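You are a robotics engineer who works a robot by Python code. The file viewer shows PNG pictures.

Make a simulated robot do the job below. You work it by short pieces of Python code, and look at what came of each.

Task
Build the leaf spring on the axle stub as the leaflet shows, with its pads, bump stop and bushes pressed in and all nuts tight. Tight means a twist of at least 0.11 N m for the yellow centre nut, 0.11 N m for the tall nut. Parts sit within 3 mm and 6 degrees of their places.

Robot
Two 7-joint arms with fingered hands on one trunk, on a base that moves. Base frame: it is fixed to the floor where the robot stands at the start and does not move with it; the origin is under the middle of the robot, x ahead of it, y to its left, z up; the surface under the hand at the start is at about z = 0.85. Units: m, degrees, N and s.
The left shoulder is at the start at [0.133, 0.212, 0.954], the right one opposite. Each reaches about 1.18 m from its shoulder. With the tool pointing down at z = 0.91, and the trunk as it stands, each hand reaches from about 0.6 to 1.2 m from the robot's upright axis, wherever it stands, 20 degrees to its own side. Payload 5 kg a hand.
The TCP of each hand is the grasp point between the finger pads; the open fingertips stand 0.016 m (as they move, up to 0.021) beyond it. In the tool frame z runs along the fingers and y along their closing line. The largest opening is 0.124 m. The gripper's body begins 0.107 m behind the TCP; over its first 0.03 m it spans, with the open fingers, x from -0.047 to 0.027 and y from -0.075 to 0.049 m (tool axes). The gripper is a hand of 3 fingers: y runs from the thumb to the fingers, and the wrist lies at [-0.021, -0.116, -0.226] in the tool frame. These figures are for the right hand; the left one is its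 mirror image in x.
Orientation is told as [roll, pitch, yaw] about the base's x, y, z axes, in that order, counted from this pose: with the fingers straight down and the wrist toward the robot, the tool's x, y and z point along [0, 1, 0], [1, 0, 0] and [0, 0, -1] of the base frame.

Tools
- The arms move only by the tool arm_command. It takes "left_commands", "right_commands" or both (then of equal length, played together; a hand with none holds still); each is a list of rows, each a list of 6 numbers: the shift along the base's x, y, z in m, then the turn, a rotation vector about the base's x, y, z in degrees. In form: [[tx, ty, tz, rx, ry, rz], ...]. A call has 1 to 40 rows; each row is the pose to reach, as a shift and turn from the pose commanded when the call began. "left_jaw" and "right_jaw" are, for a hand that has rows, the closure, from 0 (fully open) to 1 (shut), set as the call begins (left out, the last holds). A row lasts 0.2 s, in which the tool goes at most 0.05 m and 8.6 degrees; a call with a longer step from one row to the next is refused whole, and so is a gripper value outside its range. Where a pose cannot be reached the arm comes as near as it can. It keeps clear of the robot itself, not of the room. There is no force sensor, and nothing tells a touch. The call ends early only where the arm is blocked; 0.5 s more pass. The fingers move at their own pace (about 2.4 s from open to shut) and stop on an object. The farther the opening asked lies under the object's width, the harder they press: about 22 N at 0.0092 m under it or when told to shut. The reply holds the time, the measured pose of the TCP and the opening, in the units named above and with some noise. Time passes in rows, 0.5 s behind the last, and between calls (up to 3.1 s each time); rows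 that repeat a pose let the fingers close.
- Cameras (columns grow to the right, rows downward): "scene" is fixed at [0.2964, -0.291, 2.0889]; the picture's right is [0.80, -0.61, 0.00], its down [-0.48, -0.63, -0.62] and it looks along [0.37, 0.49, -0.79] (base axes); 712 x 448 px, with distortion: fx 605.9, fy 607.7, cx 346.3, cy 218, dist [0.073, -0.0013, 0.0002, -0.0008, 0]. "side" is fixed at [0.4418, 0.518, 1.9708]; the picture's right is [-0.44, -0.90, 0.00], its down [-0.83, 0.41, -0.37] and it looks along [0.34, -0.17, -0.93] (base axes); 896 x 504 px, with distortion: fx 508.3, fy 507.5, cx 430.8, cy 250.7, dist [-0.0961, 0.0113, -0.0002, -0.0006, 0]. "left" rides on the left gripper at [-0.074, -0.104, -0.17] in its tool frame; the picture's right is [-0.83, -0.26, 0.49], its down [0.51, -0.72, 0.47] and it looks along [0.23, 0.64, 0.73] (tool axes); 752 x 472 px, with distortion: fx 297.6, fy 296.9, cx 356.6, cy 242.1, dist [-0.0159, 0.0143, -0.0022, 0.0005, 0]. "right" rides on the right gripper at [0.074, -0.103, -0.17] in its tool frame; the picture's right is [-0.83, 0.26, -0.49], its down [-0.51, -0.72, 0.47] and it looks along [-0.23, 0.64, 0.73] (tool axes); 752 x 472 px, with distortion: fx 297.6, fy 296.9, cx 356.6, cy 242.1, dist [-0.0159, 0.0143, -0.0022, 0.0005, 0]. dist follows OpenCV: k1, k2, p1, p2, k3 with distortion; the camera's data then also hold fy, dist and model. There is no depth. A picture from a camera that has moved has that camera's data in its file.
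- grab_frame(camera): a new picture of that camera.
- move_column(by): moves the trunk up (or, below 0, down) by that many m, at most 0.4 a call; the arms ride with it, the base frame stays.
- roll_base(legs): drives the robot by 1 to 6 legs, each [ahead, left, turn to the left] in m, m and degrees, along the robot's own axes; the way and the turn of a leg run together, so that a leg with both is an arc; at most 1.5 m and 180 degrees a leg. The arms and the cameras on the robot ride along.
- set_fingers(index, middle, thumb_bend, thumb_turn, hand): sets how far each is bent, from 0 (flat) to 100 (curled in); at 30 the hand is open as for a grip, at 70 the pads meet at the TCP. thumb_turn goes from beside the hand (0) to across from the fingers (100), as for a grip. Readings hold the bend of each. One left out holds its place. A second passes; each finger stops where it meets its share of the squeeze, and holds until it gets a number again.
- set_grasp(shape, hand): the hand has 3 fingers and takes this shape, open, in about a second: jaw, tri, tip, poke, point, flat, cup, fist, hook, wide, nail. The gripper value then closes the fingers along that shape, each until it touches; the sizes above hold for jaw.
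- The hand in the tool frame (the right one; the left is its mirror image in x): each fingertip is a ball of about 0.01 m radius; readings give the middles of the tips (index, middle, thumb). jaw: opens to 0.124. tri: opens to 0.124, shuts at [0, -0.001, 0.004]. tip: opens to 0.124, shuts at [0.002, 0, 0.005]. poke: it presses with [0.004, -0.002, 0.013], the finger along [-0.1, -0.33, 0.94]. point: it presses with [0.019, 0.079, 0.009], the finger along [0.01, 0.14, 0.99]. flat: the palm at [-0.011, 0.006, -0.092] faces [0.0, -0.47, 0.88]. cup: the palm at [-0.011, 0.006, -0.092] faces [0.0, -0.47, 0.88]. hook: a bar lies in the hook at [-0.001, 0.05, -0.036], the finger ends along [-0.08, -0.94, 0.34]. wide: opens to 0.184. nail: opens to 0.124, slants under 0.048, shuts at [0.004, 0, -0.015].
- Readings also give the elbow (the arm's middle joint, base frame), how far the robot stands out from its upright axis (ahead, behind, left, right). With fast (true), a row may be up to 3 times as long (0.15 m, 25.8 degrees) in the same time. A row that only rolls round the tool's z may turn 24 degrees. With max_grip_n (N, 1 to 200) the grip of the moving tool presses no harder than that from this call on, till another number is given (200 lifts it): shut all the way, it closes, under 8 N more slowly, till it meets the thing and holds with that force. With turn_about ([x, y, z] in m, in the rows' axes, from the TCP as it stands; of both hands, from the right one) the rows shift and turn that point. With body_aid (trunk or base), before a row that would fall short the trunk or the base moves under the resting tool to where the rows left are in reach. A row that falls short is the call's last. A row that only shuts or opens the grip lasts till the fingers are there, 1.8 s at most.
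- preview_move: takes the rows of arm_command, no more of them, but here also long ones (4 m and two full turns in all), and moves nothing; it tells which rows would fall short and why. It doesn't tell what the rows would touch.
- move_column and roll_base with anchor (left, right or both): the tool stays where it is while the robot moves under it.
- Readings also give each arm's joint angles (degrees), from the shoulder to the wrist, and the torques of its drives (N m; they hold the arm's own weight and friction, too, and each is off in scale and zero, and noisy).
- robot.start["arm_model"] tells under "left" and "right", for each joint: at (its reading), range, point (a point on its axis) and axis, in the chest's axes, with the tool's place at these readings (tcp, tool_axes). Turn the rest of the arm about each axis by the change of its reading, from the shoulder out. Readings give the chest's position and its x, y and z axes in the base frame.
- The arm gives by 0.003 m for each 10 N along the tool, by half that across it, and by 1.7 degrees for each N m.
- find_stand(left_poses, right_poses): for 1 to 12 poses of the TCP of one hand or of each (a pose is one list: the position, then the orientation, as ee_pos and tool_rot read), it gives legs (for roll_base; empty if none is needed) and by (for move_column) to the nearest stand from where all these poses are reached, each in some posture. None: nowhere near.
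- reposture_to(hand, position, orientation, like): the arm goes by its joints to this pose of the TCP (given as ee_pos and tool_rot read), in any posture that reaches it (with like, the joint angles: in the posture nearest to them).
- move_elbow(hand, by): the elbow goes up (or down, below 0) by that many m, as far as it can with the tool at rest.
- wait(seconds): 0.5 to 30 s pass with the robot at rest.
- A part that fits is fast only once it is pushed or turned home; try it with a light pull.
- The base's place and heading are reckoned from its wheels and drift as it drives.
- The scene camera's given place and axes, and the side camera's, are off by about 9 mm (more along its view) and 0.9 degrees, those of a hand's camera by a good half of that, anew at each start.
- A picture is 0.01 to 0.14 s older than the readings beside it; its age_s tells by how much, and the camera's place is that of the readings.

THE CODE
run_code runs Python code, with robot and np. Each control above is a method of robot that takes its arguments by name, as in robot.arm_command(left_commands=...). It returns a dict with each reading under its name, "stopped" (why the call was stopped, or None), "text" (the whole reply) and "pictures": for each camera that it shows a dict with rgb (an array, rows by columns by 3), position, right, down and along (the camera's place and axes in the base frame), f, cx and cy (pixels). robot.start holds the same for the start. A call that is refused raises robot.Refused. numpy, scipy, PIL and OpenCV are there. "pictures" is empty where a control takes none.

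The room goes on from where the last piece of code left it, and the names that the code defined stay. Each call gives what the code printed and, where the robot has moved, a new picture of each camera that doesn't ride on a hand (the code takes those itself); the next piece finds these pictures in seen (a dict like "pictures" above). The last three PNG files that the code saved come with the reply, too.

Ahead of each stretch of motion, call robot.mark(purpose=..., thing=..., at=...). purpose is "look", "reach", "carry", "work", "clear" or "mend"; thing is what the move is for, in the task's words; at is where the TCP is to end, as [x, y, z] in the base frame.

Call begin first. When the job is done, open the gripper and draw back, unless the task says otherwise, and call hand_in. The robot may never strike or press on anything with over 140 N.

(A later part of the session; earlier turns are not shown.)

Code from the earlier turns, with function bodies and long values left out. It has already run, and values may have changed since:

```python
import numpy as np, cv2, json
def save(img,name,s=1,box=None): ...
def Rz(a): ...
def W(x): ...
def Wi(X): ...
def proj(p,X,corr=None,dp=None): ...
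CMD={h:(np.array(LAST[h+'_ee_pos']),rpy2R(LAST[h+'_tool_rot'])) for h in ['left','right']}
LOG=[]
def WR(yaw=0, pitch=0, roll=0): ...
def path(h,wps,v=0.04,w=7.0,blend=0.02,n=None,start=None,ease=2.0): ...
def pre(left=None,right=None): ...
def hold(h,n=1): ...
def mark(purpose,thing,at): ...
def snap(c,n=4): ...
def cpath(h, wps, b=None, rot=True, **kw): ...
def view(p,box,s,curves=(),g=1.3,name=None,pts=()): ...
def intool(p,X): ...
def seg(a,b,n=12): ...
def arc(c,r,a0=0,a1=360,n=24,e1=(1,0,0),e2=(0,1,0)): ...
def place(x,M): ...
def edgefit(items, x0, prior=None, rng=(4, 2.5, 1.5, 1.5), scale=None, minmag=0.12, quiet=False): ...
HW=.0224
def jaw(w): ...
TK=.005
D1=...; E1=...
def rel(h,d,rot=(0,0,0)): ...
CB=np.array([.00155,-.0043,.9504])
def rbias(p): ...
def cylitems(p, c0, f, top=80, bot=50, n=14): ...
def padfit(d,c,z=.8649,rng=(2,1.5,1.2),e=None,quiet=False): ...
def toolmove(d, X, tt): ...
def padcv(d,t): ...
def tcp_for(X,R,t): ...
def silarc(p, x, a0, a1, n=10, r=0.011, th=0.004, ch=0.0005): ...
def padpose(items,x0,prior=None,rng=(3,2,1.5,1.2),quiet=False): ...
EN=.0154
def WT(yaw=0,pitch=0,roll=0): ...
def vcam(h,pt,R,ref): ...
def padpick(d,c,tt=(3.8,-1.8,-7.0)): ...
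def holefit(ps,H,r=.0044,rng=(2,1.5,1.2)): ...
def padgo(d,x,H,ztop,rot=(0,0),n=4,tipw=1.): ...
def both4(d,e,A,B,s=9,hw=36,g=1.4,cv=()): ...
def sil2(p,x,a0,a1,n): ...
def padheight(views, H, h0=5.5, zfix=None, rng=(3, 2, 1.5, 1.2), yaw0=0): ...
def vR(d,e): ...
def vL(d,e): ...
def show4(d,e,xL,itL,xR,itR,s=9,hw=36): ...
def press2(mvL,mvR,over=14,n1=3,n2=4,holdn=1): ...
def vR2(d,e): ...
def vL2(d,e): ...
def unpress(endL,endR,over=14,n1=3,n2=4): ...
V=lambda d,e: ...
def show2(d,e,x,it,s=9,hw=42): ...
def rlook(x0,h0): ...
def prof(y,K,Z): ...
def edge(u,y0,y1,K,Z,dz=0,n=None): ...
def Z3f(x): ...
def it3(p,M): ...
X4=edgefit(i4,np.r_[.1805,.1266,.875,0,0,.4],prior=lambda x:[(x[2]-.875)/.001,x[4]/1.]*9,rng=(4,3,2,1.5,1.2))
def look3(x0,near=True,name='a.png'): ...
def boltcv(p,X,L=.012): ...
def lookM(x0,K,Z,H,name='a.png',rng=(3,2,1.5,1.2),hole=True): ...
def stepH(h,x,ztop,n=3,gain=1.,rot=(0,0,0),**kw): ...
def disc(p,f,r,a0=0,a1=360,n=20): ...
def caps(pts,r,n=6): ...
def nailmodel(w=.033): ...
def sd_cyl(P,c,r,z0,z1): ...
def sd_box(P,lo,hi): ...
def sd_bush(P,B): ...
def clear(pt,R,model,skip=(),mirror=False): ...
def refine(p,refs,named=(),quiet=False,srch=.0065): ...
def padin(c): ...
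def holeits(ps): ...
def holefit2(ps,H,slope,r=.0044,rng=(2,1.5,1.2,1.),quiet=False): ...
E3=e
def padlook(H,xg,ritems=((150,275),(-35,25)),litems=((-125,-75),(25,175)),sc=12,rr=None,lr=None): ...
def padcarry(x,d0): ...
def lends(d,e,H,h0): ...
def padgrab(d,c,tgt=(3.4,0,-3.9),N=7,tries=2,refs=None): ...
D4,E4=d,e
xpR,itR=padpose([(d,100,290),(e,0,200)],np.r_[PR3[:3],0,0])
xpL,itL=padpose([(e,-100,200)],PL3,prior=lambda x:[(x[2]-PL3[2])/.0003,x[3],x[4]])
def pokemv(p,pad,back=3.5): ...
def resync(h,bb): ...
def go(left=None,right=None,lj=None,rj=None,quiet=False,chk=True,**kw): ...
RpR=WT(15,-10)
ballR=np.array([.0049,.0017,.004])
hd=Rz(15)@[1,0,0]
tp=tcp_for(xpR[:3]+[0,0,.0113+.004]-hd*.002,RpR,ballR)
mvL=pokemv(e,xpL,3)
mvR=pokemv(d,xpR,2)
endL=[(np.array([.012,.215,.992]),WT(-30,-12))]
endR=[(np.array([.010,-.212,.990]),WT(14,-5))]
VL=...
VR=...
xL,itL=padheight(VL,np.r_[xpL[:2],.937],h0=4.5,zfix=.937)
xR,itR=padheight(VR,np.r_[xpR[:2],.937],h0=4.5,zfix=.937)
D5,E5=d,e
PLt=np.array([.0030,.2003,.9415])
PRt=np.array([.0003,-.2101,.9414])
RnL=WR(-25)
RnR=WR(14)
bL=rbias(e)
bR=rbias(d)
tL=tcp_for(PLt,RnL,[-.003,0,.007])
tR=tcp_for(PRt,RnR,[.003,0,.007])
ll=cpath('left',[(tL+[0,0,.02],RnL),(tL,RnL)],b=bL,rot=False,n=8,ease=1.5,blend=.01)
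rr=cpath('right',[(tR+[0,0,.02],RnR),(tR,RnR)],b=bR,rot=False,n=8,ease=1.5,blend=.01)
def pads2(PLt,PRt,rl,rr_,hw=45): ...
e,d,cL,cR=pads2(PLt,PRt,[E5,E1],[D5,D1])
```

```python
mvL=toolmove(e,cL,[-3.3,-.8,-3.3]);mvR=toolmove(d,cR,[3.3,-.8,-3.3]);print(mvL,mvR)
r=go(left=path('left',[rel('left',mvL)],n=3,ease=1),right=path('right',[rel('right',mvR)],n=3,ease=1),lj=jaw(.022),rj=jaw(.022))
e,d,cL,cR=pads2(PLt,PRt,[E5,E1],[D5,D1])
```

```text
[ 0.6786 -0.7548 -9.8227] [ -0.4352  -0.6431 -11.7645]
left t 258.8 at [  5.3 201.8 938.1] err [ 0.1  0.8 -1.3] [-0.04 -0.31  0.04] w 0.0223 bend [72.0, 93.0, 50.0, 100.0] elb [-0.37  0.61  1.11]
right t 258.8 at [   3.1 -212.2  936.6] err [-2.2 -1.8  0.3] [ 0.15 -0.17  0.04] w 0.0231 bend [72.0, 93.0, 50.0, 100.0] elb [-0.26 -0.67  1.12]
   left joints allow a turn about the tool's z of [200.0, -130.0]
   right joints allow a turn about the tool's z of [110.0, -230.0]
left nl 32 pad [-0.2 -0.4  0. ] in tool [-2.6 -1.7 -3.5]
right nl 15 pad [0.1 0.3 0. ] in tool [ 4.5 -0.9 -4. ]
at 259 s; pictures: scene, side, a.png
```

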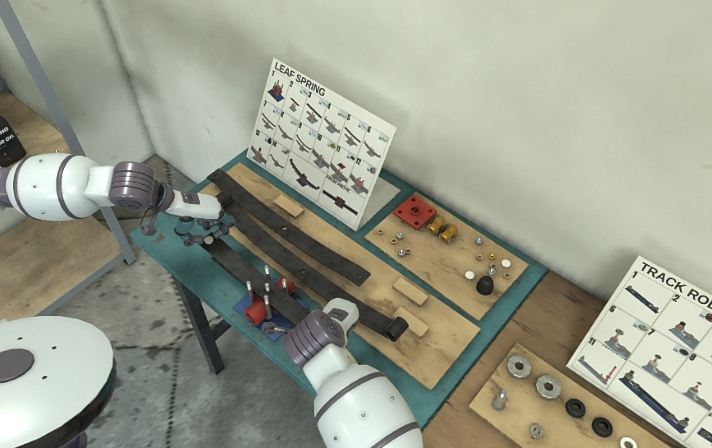

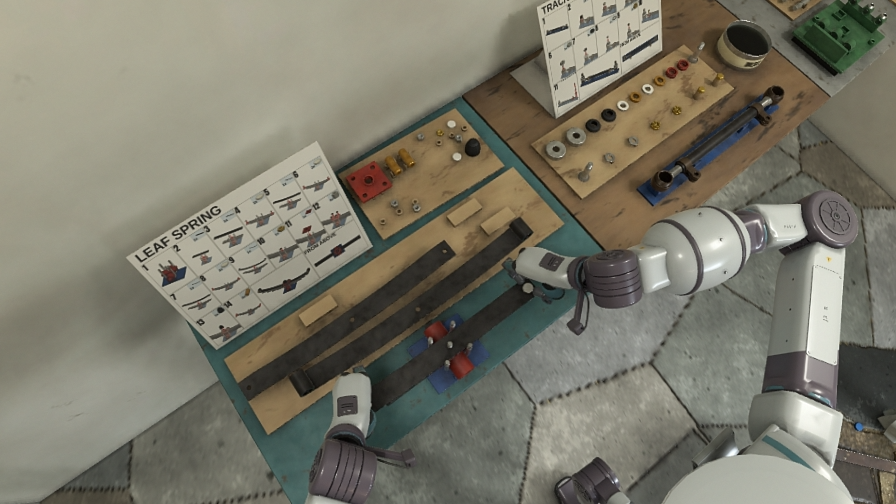

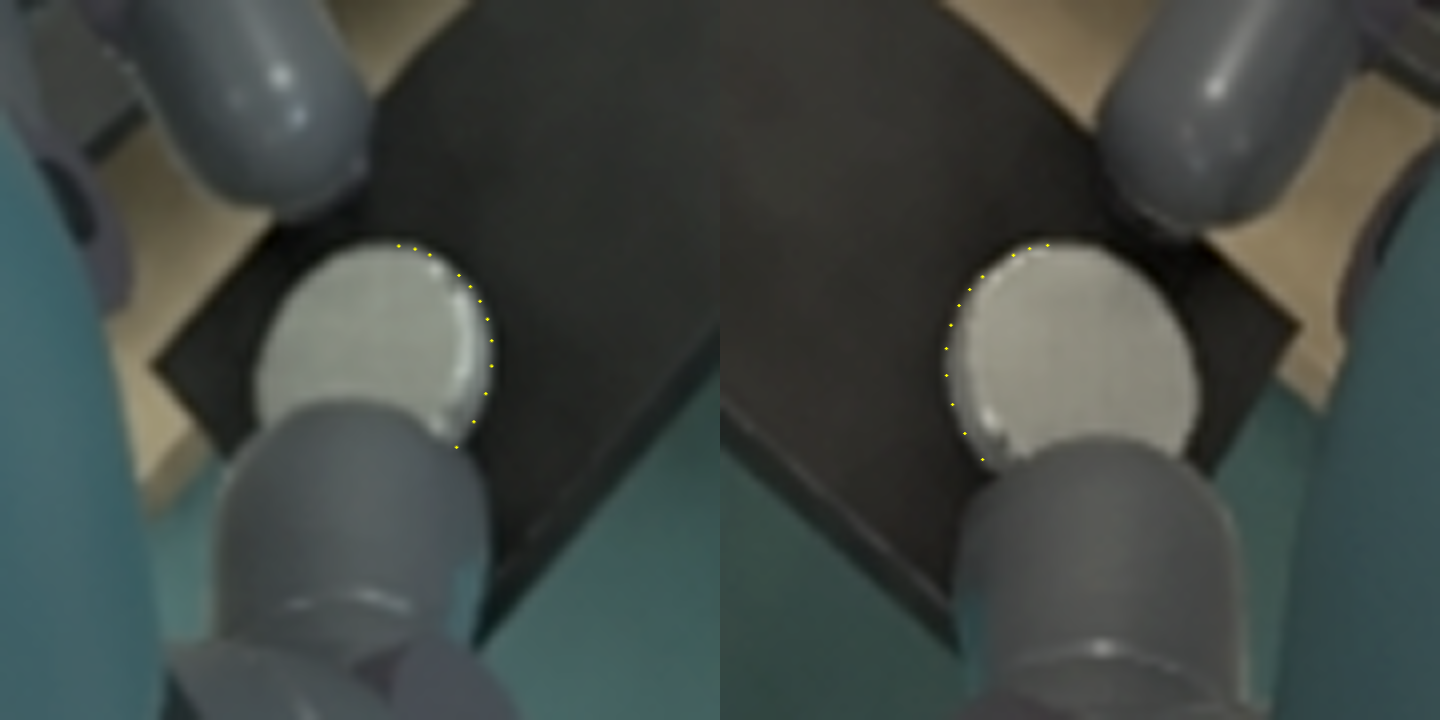

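```python
mark('work','light pull on the two pads of the third leaf',Wi(CMD['right'][0])+[0,0,.005])
r=go(left=hold('left'),right=hold('right'),lj=1.,rj=1.,max_grip_n=7)
def endsh(HLx,HRx,rl,rr_,h0=4.3,dz=0):
    d=snap('right',8);e=snap('left',8);refine(d,rr_,['uNL'],quiet=True);refine(e,rl,['uNL'],quiet=True)
    VL=[(e,[seg([-HW,.008,-TK],[-HW,-.035,-TK],14),seg([HW-.002,EN,0],[.012,EN,0],6),seg([HW,-.018,0],[HW,-.045,0],8)],[(-80,45)])]
    VR=[(d,[seg([-HW,-.002,-TK],[-HW,.035,-TK],14),seg([HW,.018,0],[HW,.045,0],8),seg([HW-.002,-EN,0],[.012,-EN,0],6)],[(135,260)])]
    o=[];ims=[]
    for V,Hx in((VL,HLx),(VR,HRx)):
        p=V[0][0];its=[(p,lambda x,M=np.array(M):place(np.r_[x[:3],0,0,0],M)) for M in V[0][1]]+[(p,lambda x,p=p,a=a:silarc(p,np.r_[x[0],x[1],x[2]+x[3]/1000,0,0],a[0],a[1],12)) for a in V[0][2]]
        x=edgefit(its,np.r_[Hx[:2],Hx[2]+dz,h0],prior=lambda x:[(x[1]-Hx[1])/.0005,(x[0]-Hx[0])/.001],scale=[1e-3]*3+[1],rng=(3,2,1.5,1.2));o.append(x)
        c=np.round(proj(p,W(x[:3])));ims.append(view(p,(c[0]-45,c[1]-45,c[0]+45,c[1]+45),8,[i[1](x) for i in its]))
    save(np.hstack(ims),'a.png');return o,e,d
o0,e0_,d0_=endsh(np.r_[PLt[:2],.9372],np.r_[PRt[:2],.9372],[E5,E1],[D5,D1])
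if .007<r['left_gripper_width']<.016 and .007<r['right_gripper_width']<.016:
    r=go(left=path('left',[rel('left',[0,0,5])],n=2,ease=.5),right=path('right',[rel('right',[0,0,5])],n=2,ease=.5))
    o1,e,d=endsh(o0[0],o0[1],[E5,E1],[D5,D1],dz=.0015);print(r['left_joint torques'][:3],r['right_joint torques'][:3],LOG[-2][1]['left_joint torques'][:3],LOG[-2][1]['right_joint torques'][:3])
```

```text
left t 260.3 at [  5.5 202.  938.1] err [ 0.2  1.  -1.3] [-0.08 -0.4   0.04] w 0.0126 bend [73.0, 97.0, 50.0, 100.0] elb [-0.37  0.61  1.11]
right t 260.3 at [   3.2 -212.3  936.8] err [-2.2 -1.9  0.5] [ 0.15 -0.17  0.04] w 0.0129 bend [74.0, 97.0, 50.0, 100.0] elb [-0.26 -0.67  1.12]
   left joints allow a turn about the tool's z of [200.0, -130.0]
   right joints allow a turn about the tool's z of [110.0, -230.0]
fit [  2.96 199.91 938.28   3.79] sd [0.6  0.21 1.   0.35] rms [(0.15, 13), (0.08, 6), (0.91, 5), (0.2, 12)]
fit [   0.   -210.07  938.3     3.57] sd [0.39 0.22 0.73 0.33] rms [(0.11, 14), (0.25, 4), (0.2, 6), (0.2, 12)]
left t 261.2 at [  6.6 200.7 943.6] err [ 1.3 -0.2 -0.8] [-0.08 -0.4   0.04] w 0.007 bend [75.0, 100.0, 50.0, 100.0] elb [-0.37  0.6   1.11]
right t 261.2 at [   2.6 -212.2  939.5] err [-2.8 -1.8 -1.8] [ 0.15 -0.17  0.04] w 0.0116 bend [73.0, 100.0, 50.0, 100.0] elb [-0.26 -0.67  1.12]
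   left joints allow a turn about the tool's z of [200.0, -130.0]
   right joints allow a turn about the tool's z of [110.0, -230.0]
fit [ -1.94 199.45 945.95   2.16] sd [0.47 0.12 0.75 0.25] rms [(0.08, 12), (0.55, 3), (0.3, 8), (0.06, 12)]
fit [   0.72 -210.2   940.31    3.42] sd [0.48 0.3  0.9  0.4 ] rms [(0.09, 14), (0.29, 5), (0.18, 6), (0.33, 11)]
[24.73, 1.42, 14.37] [27.36, 1.51, 20.13] [25.04, 1.18, 14.41] [25.26, 2.1, 18.56]
at 261 s; pictures: scene, side, a.png
```

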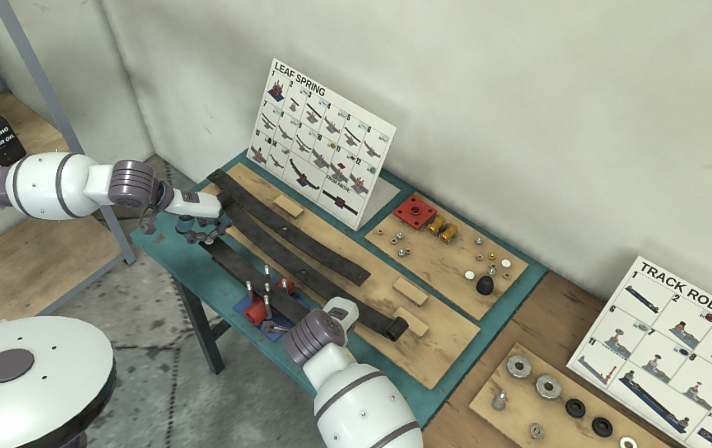

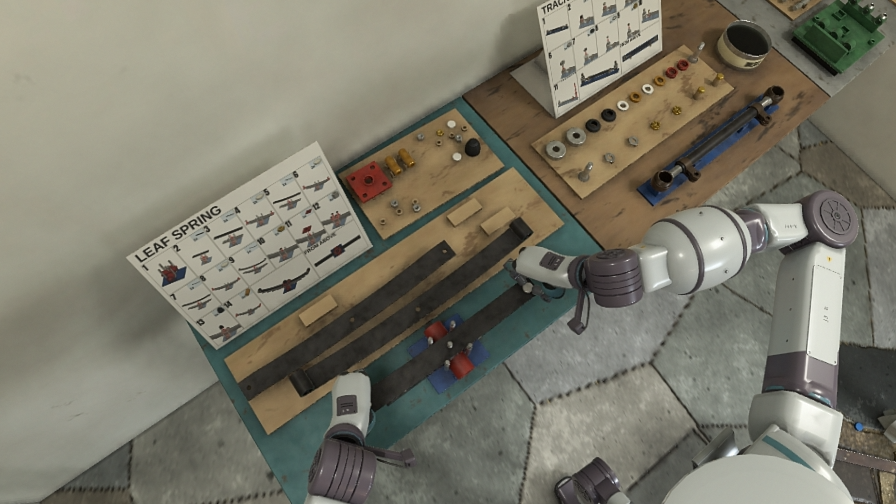

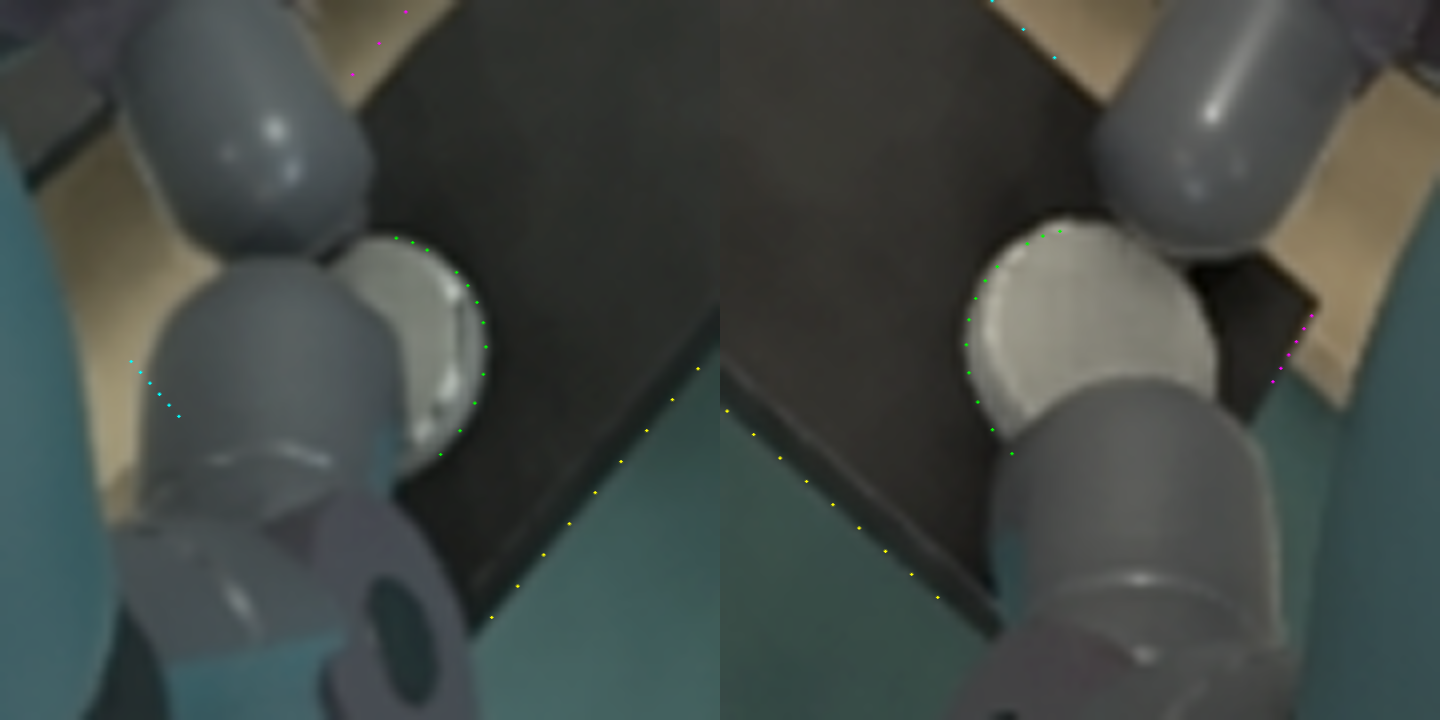

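```python
mark('clear','pads in the third leaf',Wi(CMD['right'][0])+[0.01,0,.045])
r=go(left=path('left',[rel('left',[0,0,4])],n=1,ease=.5),right=path('right',[rel('right',[0,0,-4])],n=1,ease=.5),lj=jaw(.03),quiet=True)
ll=path('left',[rel('left',[0,0,15]),(np.array([.02,.225,.99]),WR(-20))],n=5,ease=1,blend=.01)
rr=hold('right',1)+path('right',[rel('right',[0,0,20]),(np.array([.02,-.205,.99]),WR(12))],n=5,ease=1,blend=.01)
r=go(left=ll,right=rr,rj=jaw(.034),lj=jaw(.034),max_grip_n=200)
d=snap('right',8);e=snap('left',8);refine(d,[D5,D1],['uNL']);refine(e,[E5,E1],['uNL'])
VL=[(e,[seg([-HW,EN-.002,-TK],[-HW,-.025,-TK],14),seg([-HW+.002,EN,0],[-.005,EN,0],8),seg([HW,-.012,0],[HW,-.04,0],8)],[(-80,100)])]
VR=[(d,[seg([-HW,-EN+.002,-TK],[-HW,.025,-TK],14),seg([HW,.012,0],[HW,.04,0],8),seg([-HW+.002,-EN,0],[-.008,-EN,0],6)],[(90,260)])]
xL,itL=padheight(VL,np.r_[PLt[:2],.937],h0=4.5,zfix=.937);xR,itR=padheight(VR,np.r_[PRt[:2],.937],h0=4.5,zfix=.937)
save(np.hstack([view(p,(c[0]-45,c[1]-45,c[0]+45,c[1]+45),8,[i[1](xx) for i in it]) for p,xx,it in((e,xL,itL),(d,xR,itR)) for c in [np.round(proj(p,W(xx[:3])))]]),'a.png')
save(np.vstack([e['rgb'],d['rgb']]),'b.png',1.4)
```

```text
left t 263.6 at [ 17.8 225.6 991. ] err [-2.2  0.6  1. ] [-0.01 -0.32  0.04] w 0.0336 bend [70.0, 93.0, 50.0, 100.0] elb [-0.37  0.6   1.11]
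right t 263.6 at [  19.1 -209.   990.5] err [-0.9 -4.   0.5] [0.   0.   0.04] w 0.0344 bend [70.0, 93.0, 50.0, 100.0] elb [-0.25 -0.66  1.15]
   left joints allow a turn about the tool's z of [200.0, -140.0]
   right joints allow a turn about the tool's z of [120.0, -230.0]
right refined n 18 / 18 dp [-0.8 -1.5  0.7] [-0.06 -0.02  0.17] med res 0.13
left refined n 30 / 31 dp [-1.   0.4 -0.3] [-0.04 -0.1  -0.05] med res 0.13
fit [  3.72 200.05 937.2   -1.09   3.63] sd [0.21 0.12 0.46 0.4  0.4 ] rms [(0.1, 14), (0.31, 8), (0.25, 8), (0.15, 18)]
fit [   1.26 -210.42  937.32    0.2     3.95] sd [0.19 0.18 0.46 0.38 0.37] rms [(0.13, 14), (0.26, 8), (0.2, 6), (0.17, 17)]
at 264 s; pictures: scene, side, a.png, b.png
```

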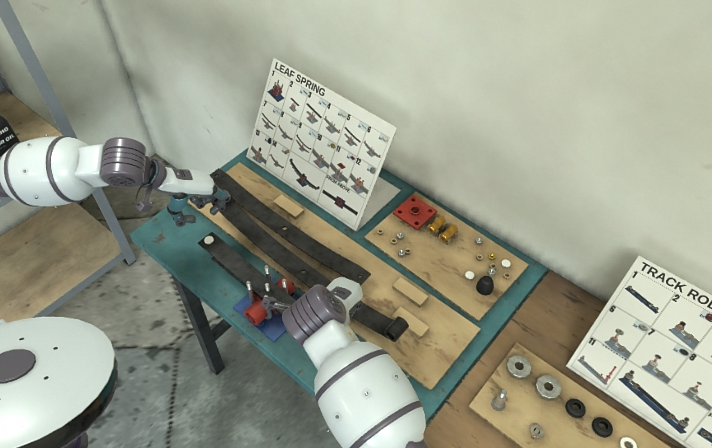

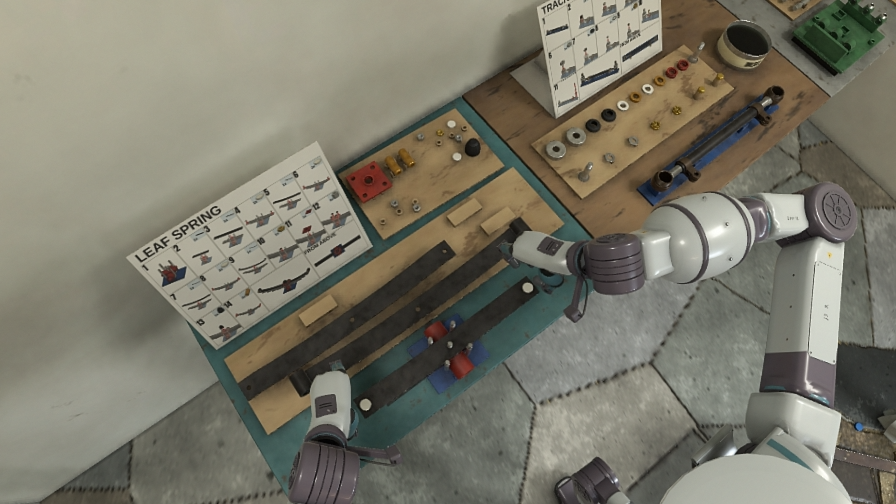

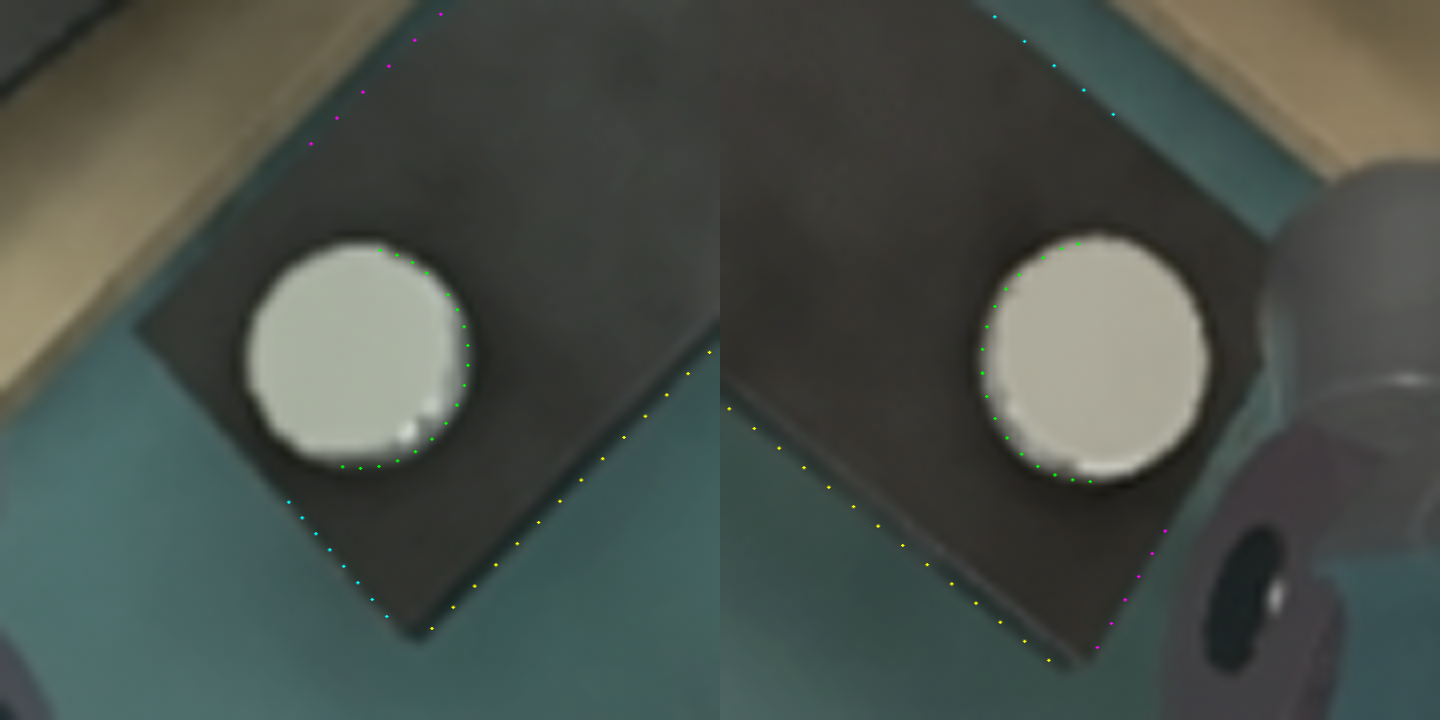

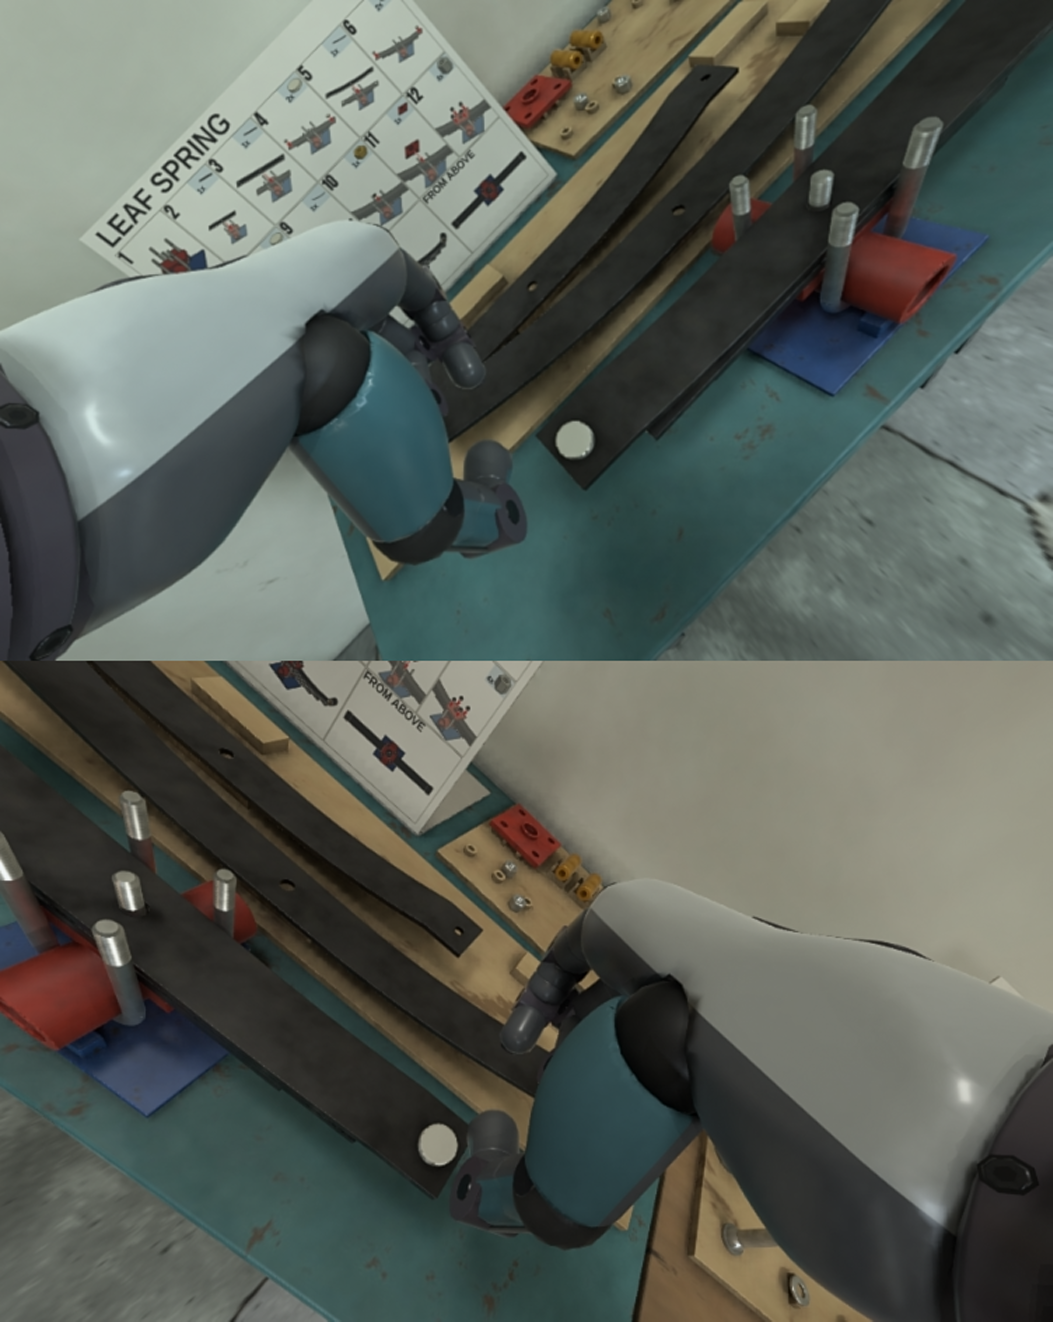

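```python
D6,E6=d,e
K4=np.array([0,.04,.07,.10,.13,.16,.18,.195,.21,.225,.2707])
def z4(x): return np.r_[0,0,x[6:14],x[13]]
x0=np.r_[X4[:3],0,0,.5,np.array([.5,2,5,11,17,21,23,23.5])/1000]
def mkp(p,u,y0,y1,dz,n=None): return (p,lambda x:place(x,edge(u,y0,y1,K4,z4(x),dz,n)))
its=[mkp(d,-HW,-.265,-.01,-TK),mkp(d,HW,-.265,.12,0),mkp(e,-HW,-.265,-.05,-TK),mkp(e,HW,-.265,-.02,0),
 (d,lambda x:place(x,arc([0,0,0],.0056))),(e,lambda x:place(x,arc([0,0,0],.0056))),
 (d,lambda x:place(x,arc([0,-.2553,x[13]],.0044))),(e,lambda x:place(x,arc([0,-.2553,x[13]],.0044))),
 (E5,lambda x:place(x,arc([0,.2553,x[13]],.0044))),(E3,lambda x:place(x,arc([0,.2553,x[13]],.0044)))]
x4=edgefit(its,x0,rng=(5,3,2,1.5,1.2),prior=lambda x:list(np.diff(z4(x)[:-1]*1,2)/.004)+[x[4]/1.])
a=view(d,(90,0,400,260),3.4,[i[1](x4) for i in its if i[0] is d],g=1.6);b2=view(e,(320,20,560,280),3.4,[i[1](x4) for i in its if i[0] is e],g=1.6)
save(np.hstack([a,b2]),'a.png')
```

```text
fit [179.13 126.49 879.62  -0.02   6.57   0.91   0.49   1.88   4.42   8.16  11.2   13.79  16.79  19.78] sd [0.26 0.15 0.31 0.07 0.17 0.08 0.23 0.22 0.24 0.25 0.29 0.31 0.35 0.21] rms [(0.08, 38), (0.09, 60), (0.08, 28), (0.09, 40), (0.74, 13), (0.93, 16), (0.51, 17), (0.45, 24), (0.33, 24), (0.15, 21)]
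at 264 s; pictures: a.png
```

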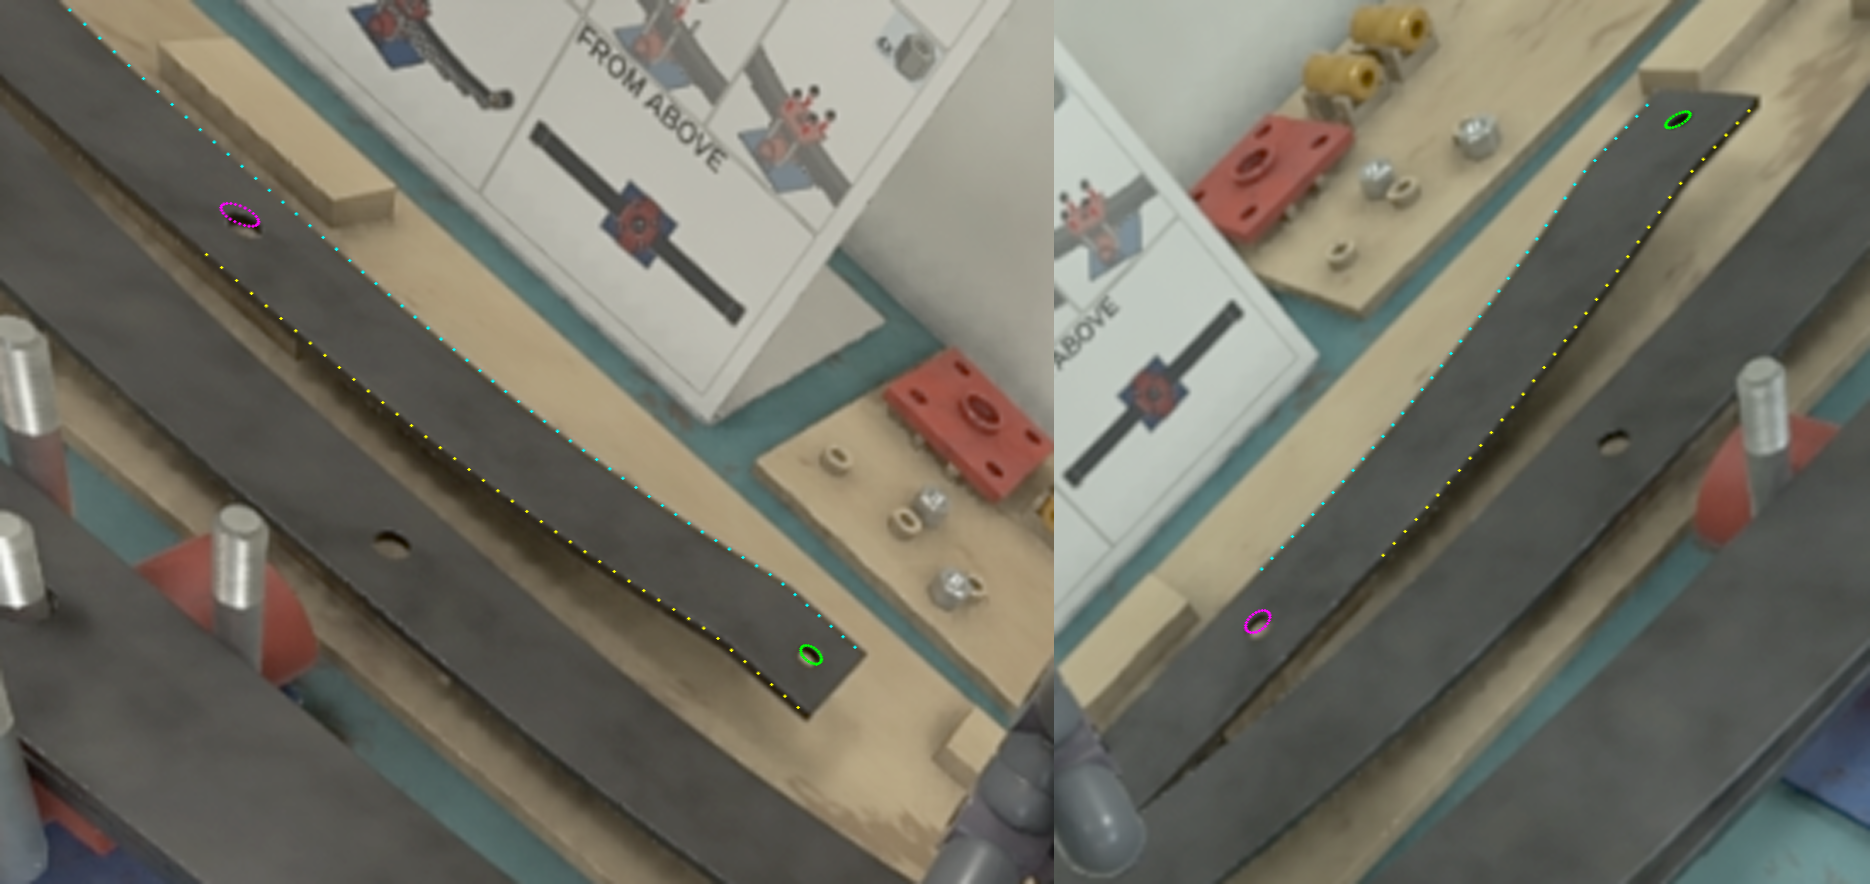

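```python
def prof4(y,x):
    y=np.minimum(np.abs(y),x[7]);return x[6]*(np.maximum(y-x[8],0)/(x[7]-x[8]))**2
def ed4(u,y0,y1,dz,x,n=None):
    y=np.linspace(y0,y1,n or max(6,int(abs(y1-y0)/.005)));return np.c_[np.full_like(y,u),y,prof4(y,x)+dz]
dark=lambda G:np.linalg.norm(G,axis=2)
def mkp(p,u,y0,y1,dz,n=None): return (p,lambda x:place(x,ed4(u,y0,y1,dz,x,n)))
x0=np.r_[.1794,.1275,.8753,0,0,.9,.0235,.224,.04]
its=[mkp(d,HW,-.265,.12,0),mkp(e,HW,-.265,-.02,0),mkp(d,-HW,-.265,-.21,-TK),mkp(e,-HW,-.265,-.20,-TK),
 (d,lambda x:place(x,arc([0,0,0],.0056))),(e,lambda x:place(x,arc([0,0,0],.0056))),
 (d,lambda x:place(x,arc([0,-.2553,x[6]],.0044))),(e,lambda x:place(x,arc([0,-.2553,x[6]],.0044))),
 (E5,lambda x:place(x,arc([0,.2553,x[6]],.0044))),(E3,lambda x:place(x,arc([0,.2553,x[6]],.0044))),
 (d,lambda x:place(x,seg([-HW+.003,-.2707,x[6]],[HW-.003,-.2707,x[6]]))),mkp(E5,HW,.24,.268,0),mkp(E5,-HW,.235,.268,-TK)]
x4=edgefit(its,x0,rng=(3,2,1.5,1.2),prior=lambda x:[x[4]/.01,x[3]/.02,(x[2]-.8753)/.0001,(x[8]-.04)/.005])
a=view(d,(90,0,400,260),3.4,[i[1](x4) for i in its if i[0] is d],g=1.6);b2=view(e,(320,20,560,280),3.4,[i[1](x4) for i in its if i[0] is e],g=1.6)
save(np.hstack([a,b2]),'a.png')
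c=proj(E5,place(x4,[0,.2553,.0235]));view(E5,(c[0]-40,c[1]-40,c[0]+40,c[1]+40),8,[i[1](x4) for i in its if i[0] is E5],g=1.6,name='b.png');
```

```text
fit [180.99 126.57 875.28   0.     0.     0.78  23.69 230.1   45.15] sd [0.14 0.08 0.09 0.02 0.01 0.03 0.14 1.04 2.73] rms [(0.09, 72), (0.11, 49), (0.32, 11), (0.3, 13), (0.4, 19), (0.1, 21), (0.18, 23), (0.64, 24), (0.38, 20), (0.1, 23), (0.01, 12), (0.06, 6), (0.51, 6)]
at 264 s; pictures: a.png, b.png
```

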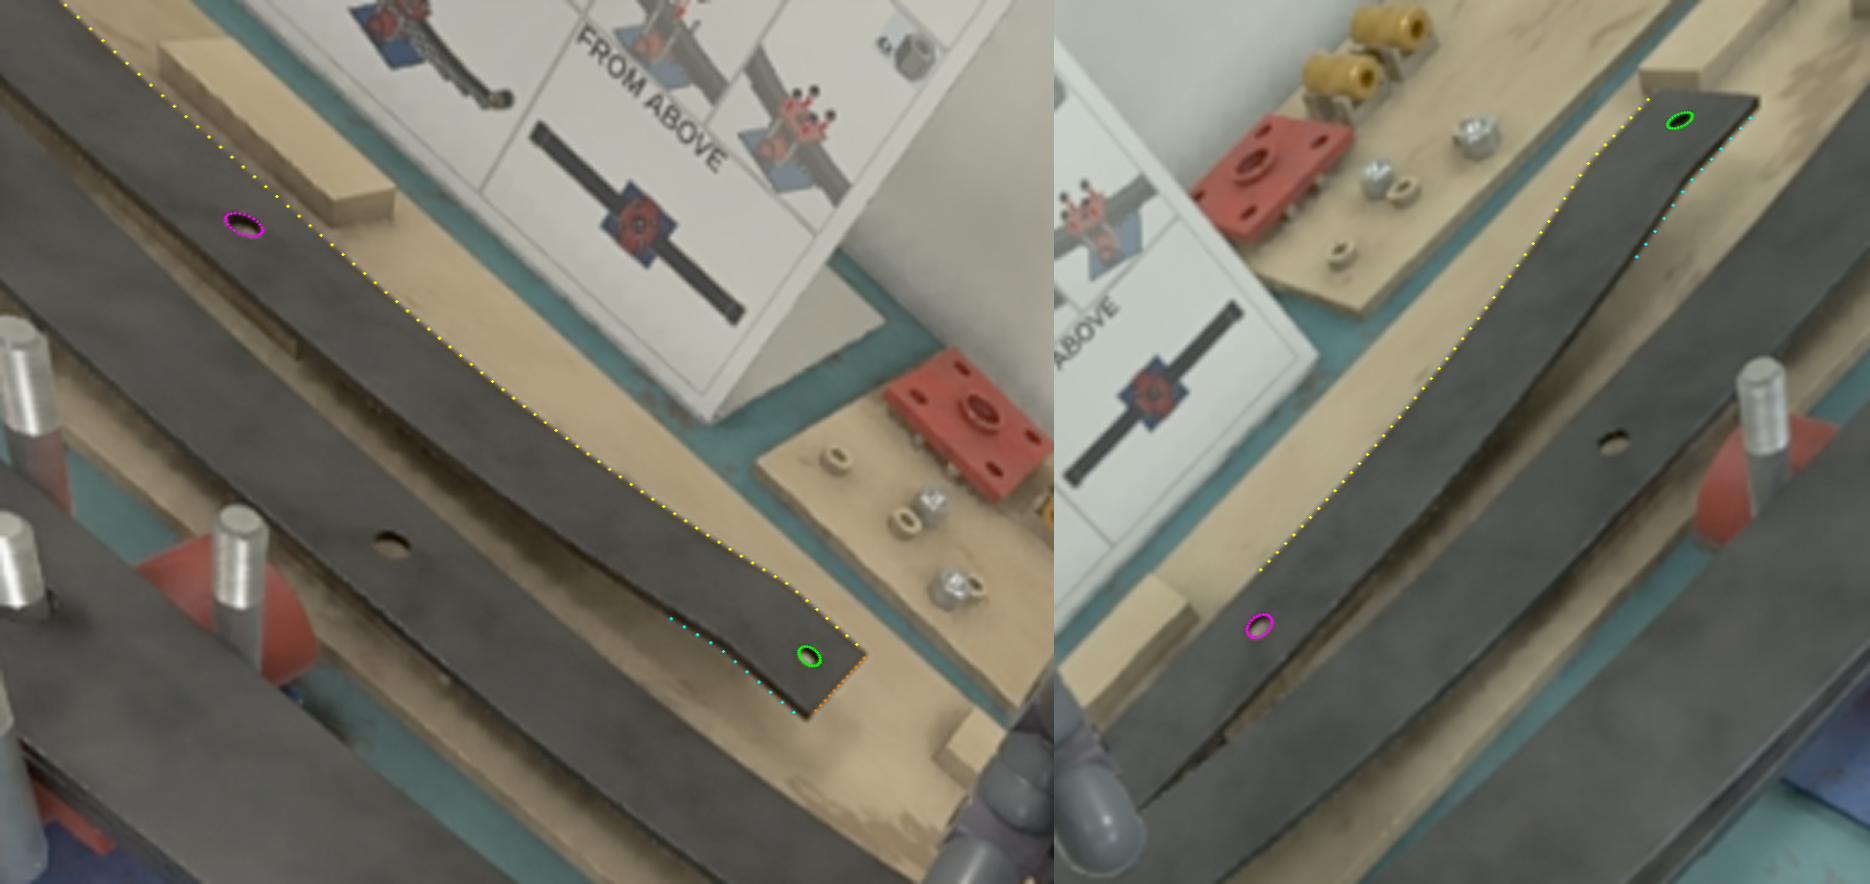

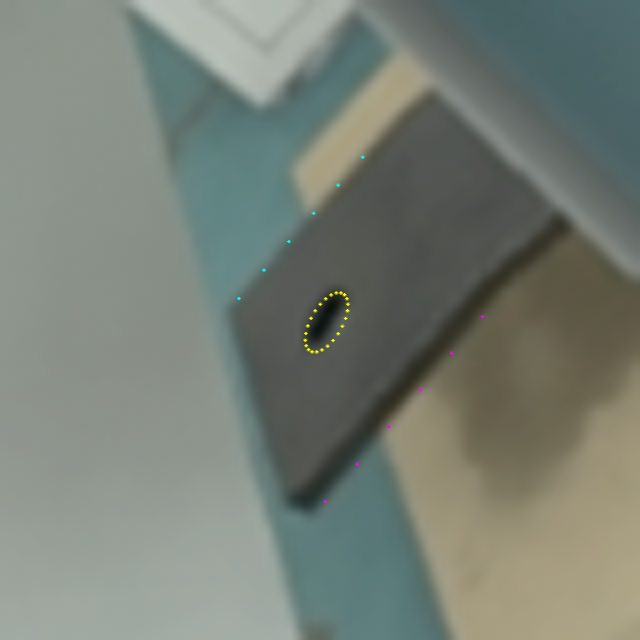

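```python
X4f=x4.copy();G=.233
def grips(x,G,zt,ztool=.005,yaw=None):
    Rg=WR(x[5] if yaw is None else yaw)
    return [tcp_for(Wi(place(x,[0,s*G,zt])),Rg,[0,0,ztool]) for s in(1,-1)],Rg
(gL,gR),Rg=grips(X4f,G,X4f[6]);print(gL,gR)
xs=np.r_[CB[:2],.9307,0,0,.25];(sL,sR),Rs=grips(xs,G,X4f[6]);print(sL,sR)
up=np.array([0,0,1.])
ll=path('left',[(gL+up*.09,Rg),(gL,Rg),(gL+up*.11,Rg),(sL+up*.06,Rs),(sL,Rs)],n=38);rr=path('right',[(gR+up*.09,Rg),(gR,Rg),(gR+up*.11,Rg),(sR+up*.06,Rs),(sR-up*.004,Rs)],n=38)
pre(left=ll,right=rr)
for h,pt in(('left',sL),('right',sR)):
    for dz in(.057,.025,0):
        p=vcam(h,pt+up*dz,Rs,e if h=='left' else d);print(h,dz,np.round(proj(p,W(np.r_[CB[:2],.9307+dz]))),np.round(proj(p,W(CB))))
# main leaf profile
def prof5(y,x): return x[6]*(np.maximum(np.abs(y)-x[7],0)/(.28-x[7]))**2
def ed5(u,y0,y1,dz,x,n=None):
    y=np.linspace(y0,y1,n or max(6,int(abs(y1-y0)/.005)));return np.c_[np.full_like(y,u),y,prof5(y,x)+dz]
def mk5(p,u,y0,y1,dz,n=None): return (p,lambda x:place(x,ed5(u,y0,y1,dz,x,n)))
its=[mk5(d,HW,-.17,-.03,0),mk5(e,HW,-.2,-.02,0),mk5(d,-HW,-.19,-.06,-TK),mk5(e,-HW,.06,.19,-TK),mk5(E5,HW,-.26,-.1,0),mk5(E3,-HW,.1,.25,-TK),(d,lambda x:place(x,arc([0,0,0],.0056))),(e,lambda x:place(x,arc([0,0,0],.0056)))]
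x5=edgefit(its,np.r_[.1142,-.0039,.8753,0,0,0,.045,.045],rng=(4,3,2,1.5,1.2),prior=lambda x:[x[4]/.01,x[3]/.02,(x[2]-.8753)/.0001,(x[7]-.045)/.003])
a=view(d,(90,0,400,300),3,[i[1](x5) for i in its if i[0] is d],g=1.6);b2=view(e,(320,0,640,300),3,[i[1](x5) for i in its if i[0] is e],g=1.6)
save(np.hstack([a,b2]),'a.png');print(prof5(np.array([.1,.12,.2,.24]),x5))
```

```text
[0.1778 0.3595 0.904 ] [ 0.1842 -0.1064  0.9039]
[0.0005 0.2287 0.9594] [ 0.0026 -0.2373  0.9594]
['every row is in reach']
left 0.057 [687. 145.] [669. 183.]
left 0.025 [687. 145.] [684. 151.]
left 0 [687. 145.] [700. 119.]
right 0.057 [-14. 130.] [ 11. 173.]
right 0.025 [-14. 130.] [ -9. 137.]
right 0 [-14. 130.] [-31. 101.]
fit [116.16  -4.23 874.86   0.77   0.     0.68  38.48  38.75] sd [0.16 0.11 0.17 0.3  0.01 0.21 0.41 2.66] rms [(0.2, 28), (0.11, 36), (0.11, 21), (0.1, 16), (0.09, 32), (0.09, 25), (0.18, 23), (0.09, 24)]
[0.0025 0.0044 0.0172 0.0268]
at 264 s; pictures: scene, side, a.png
```

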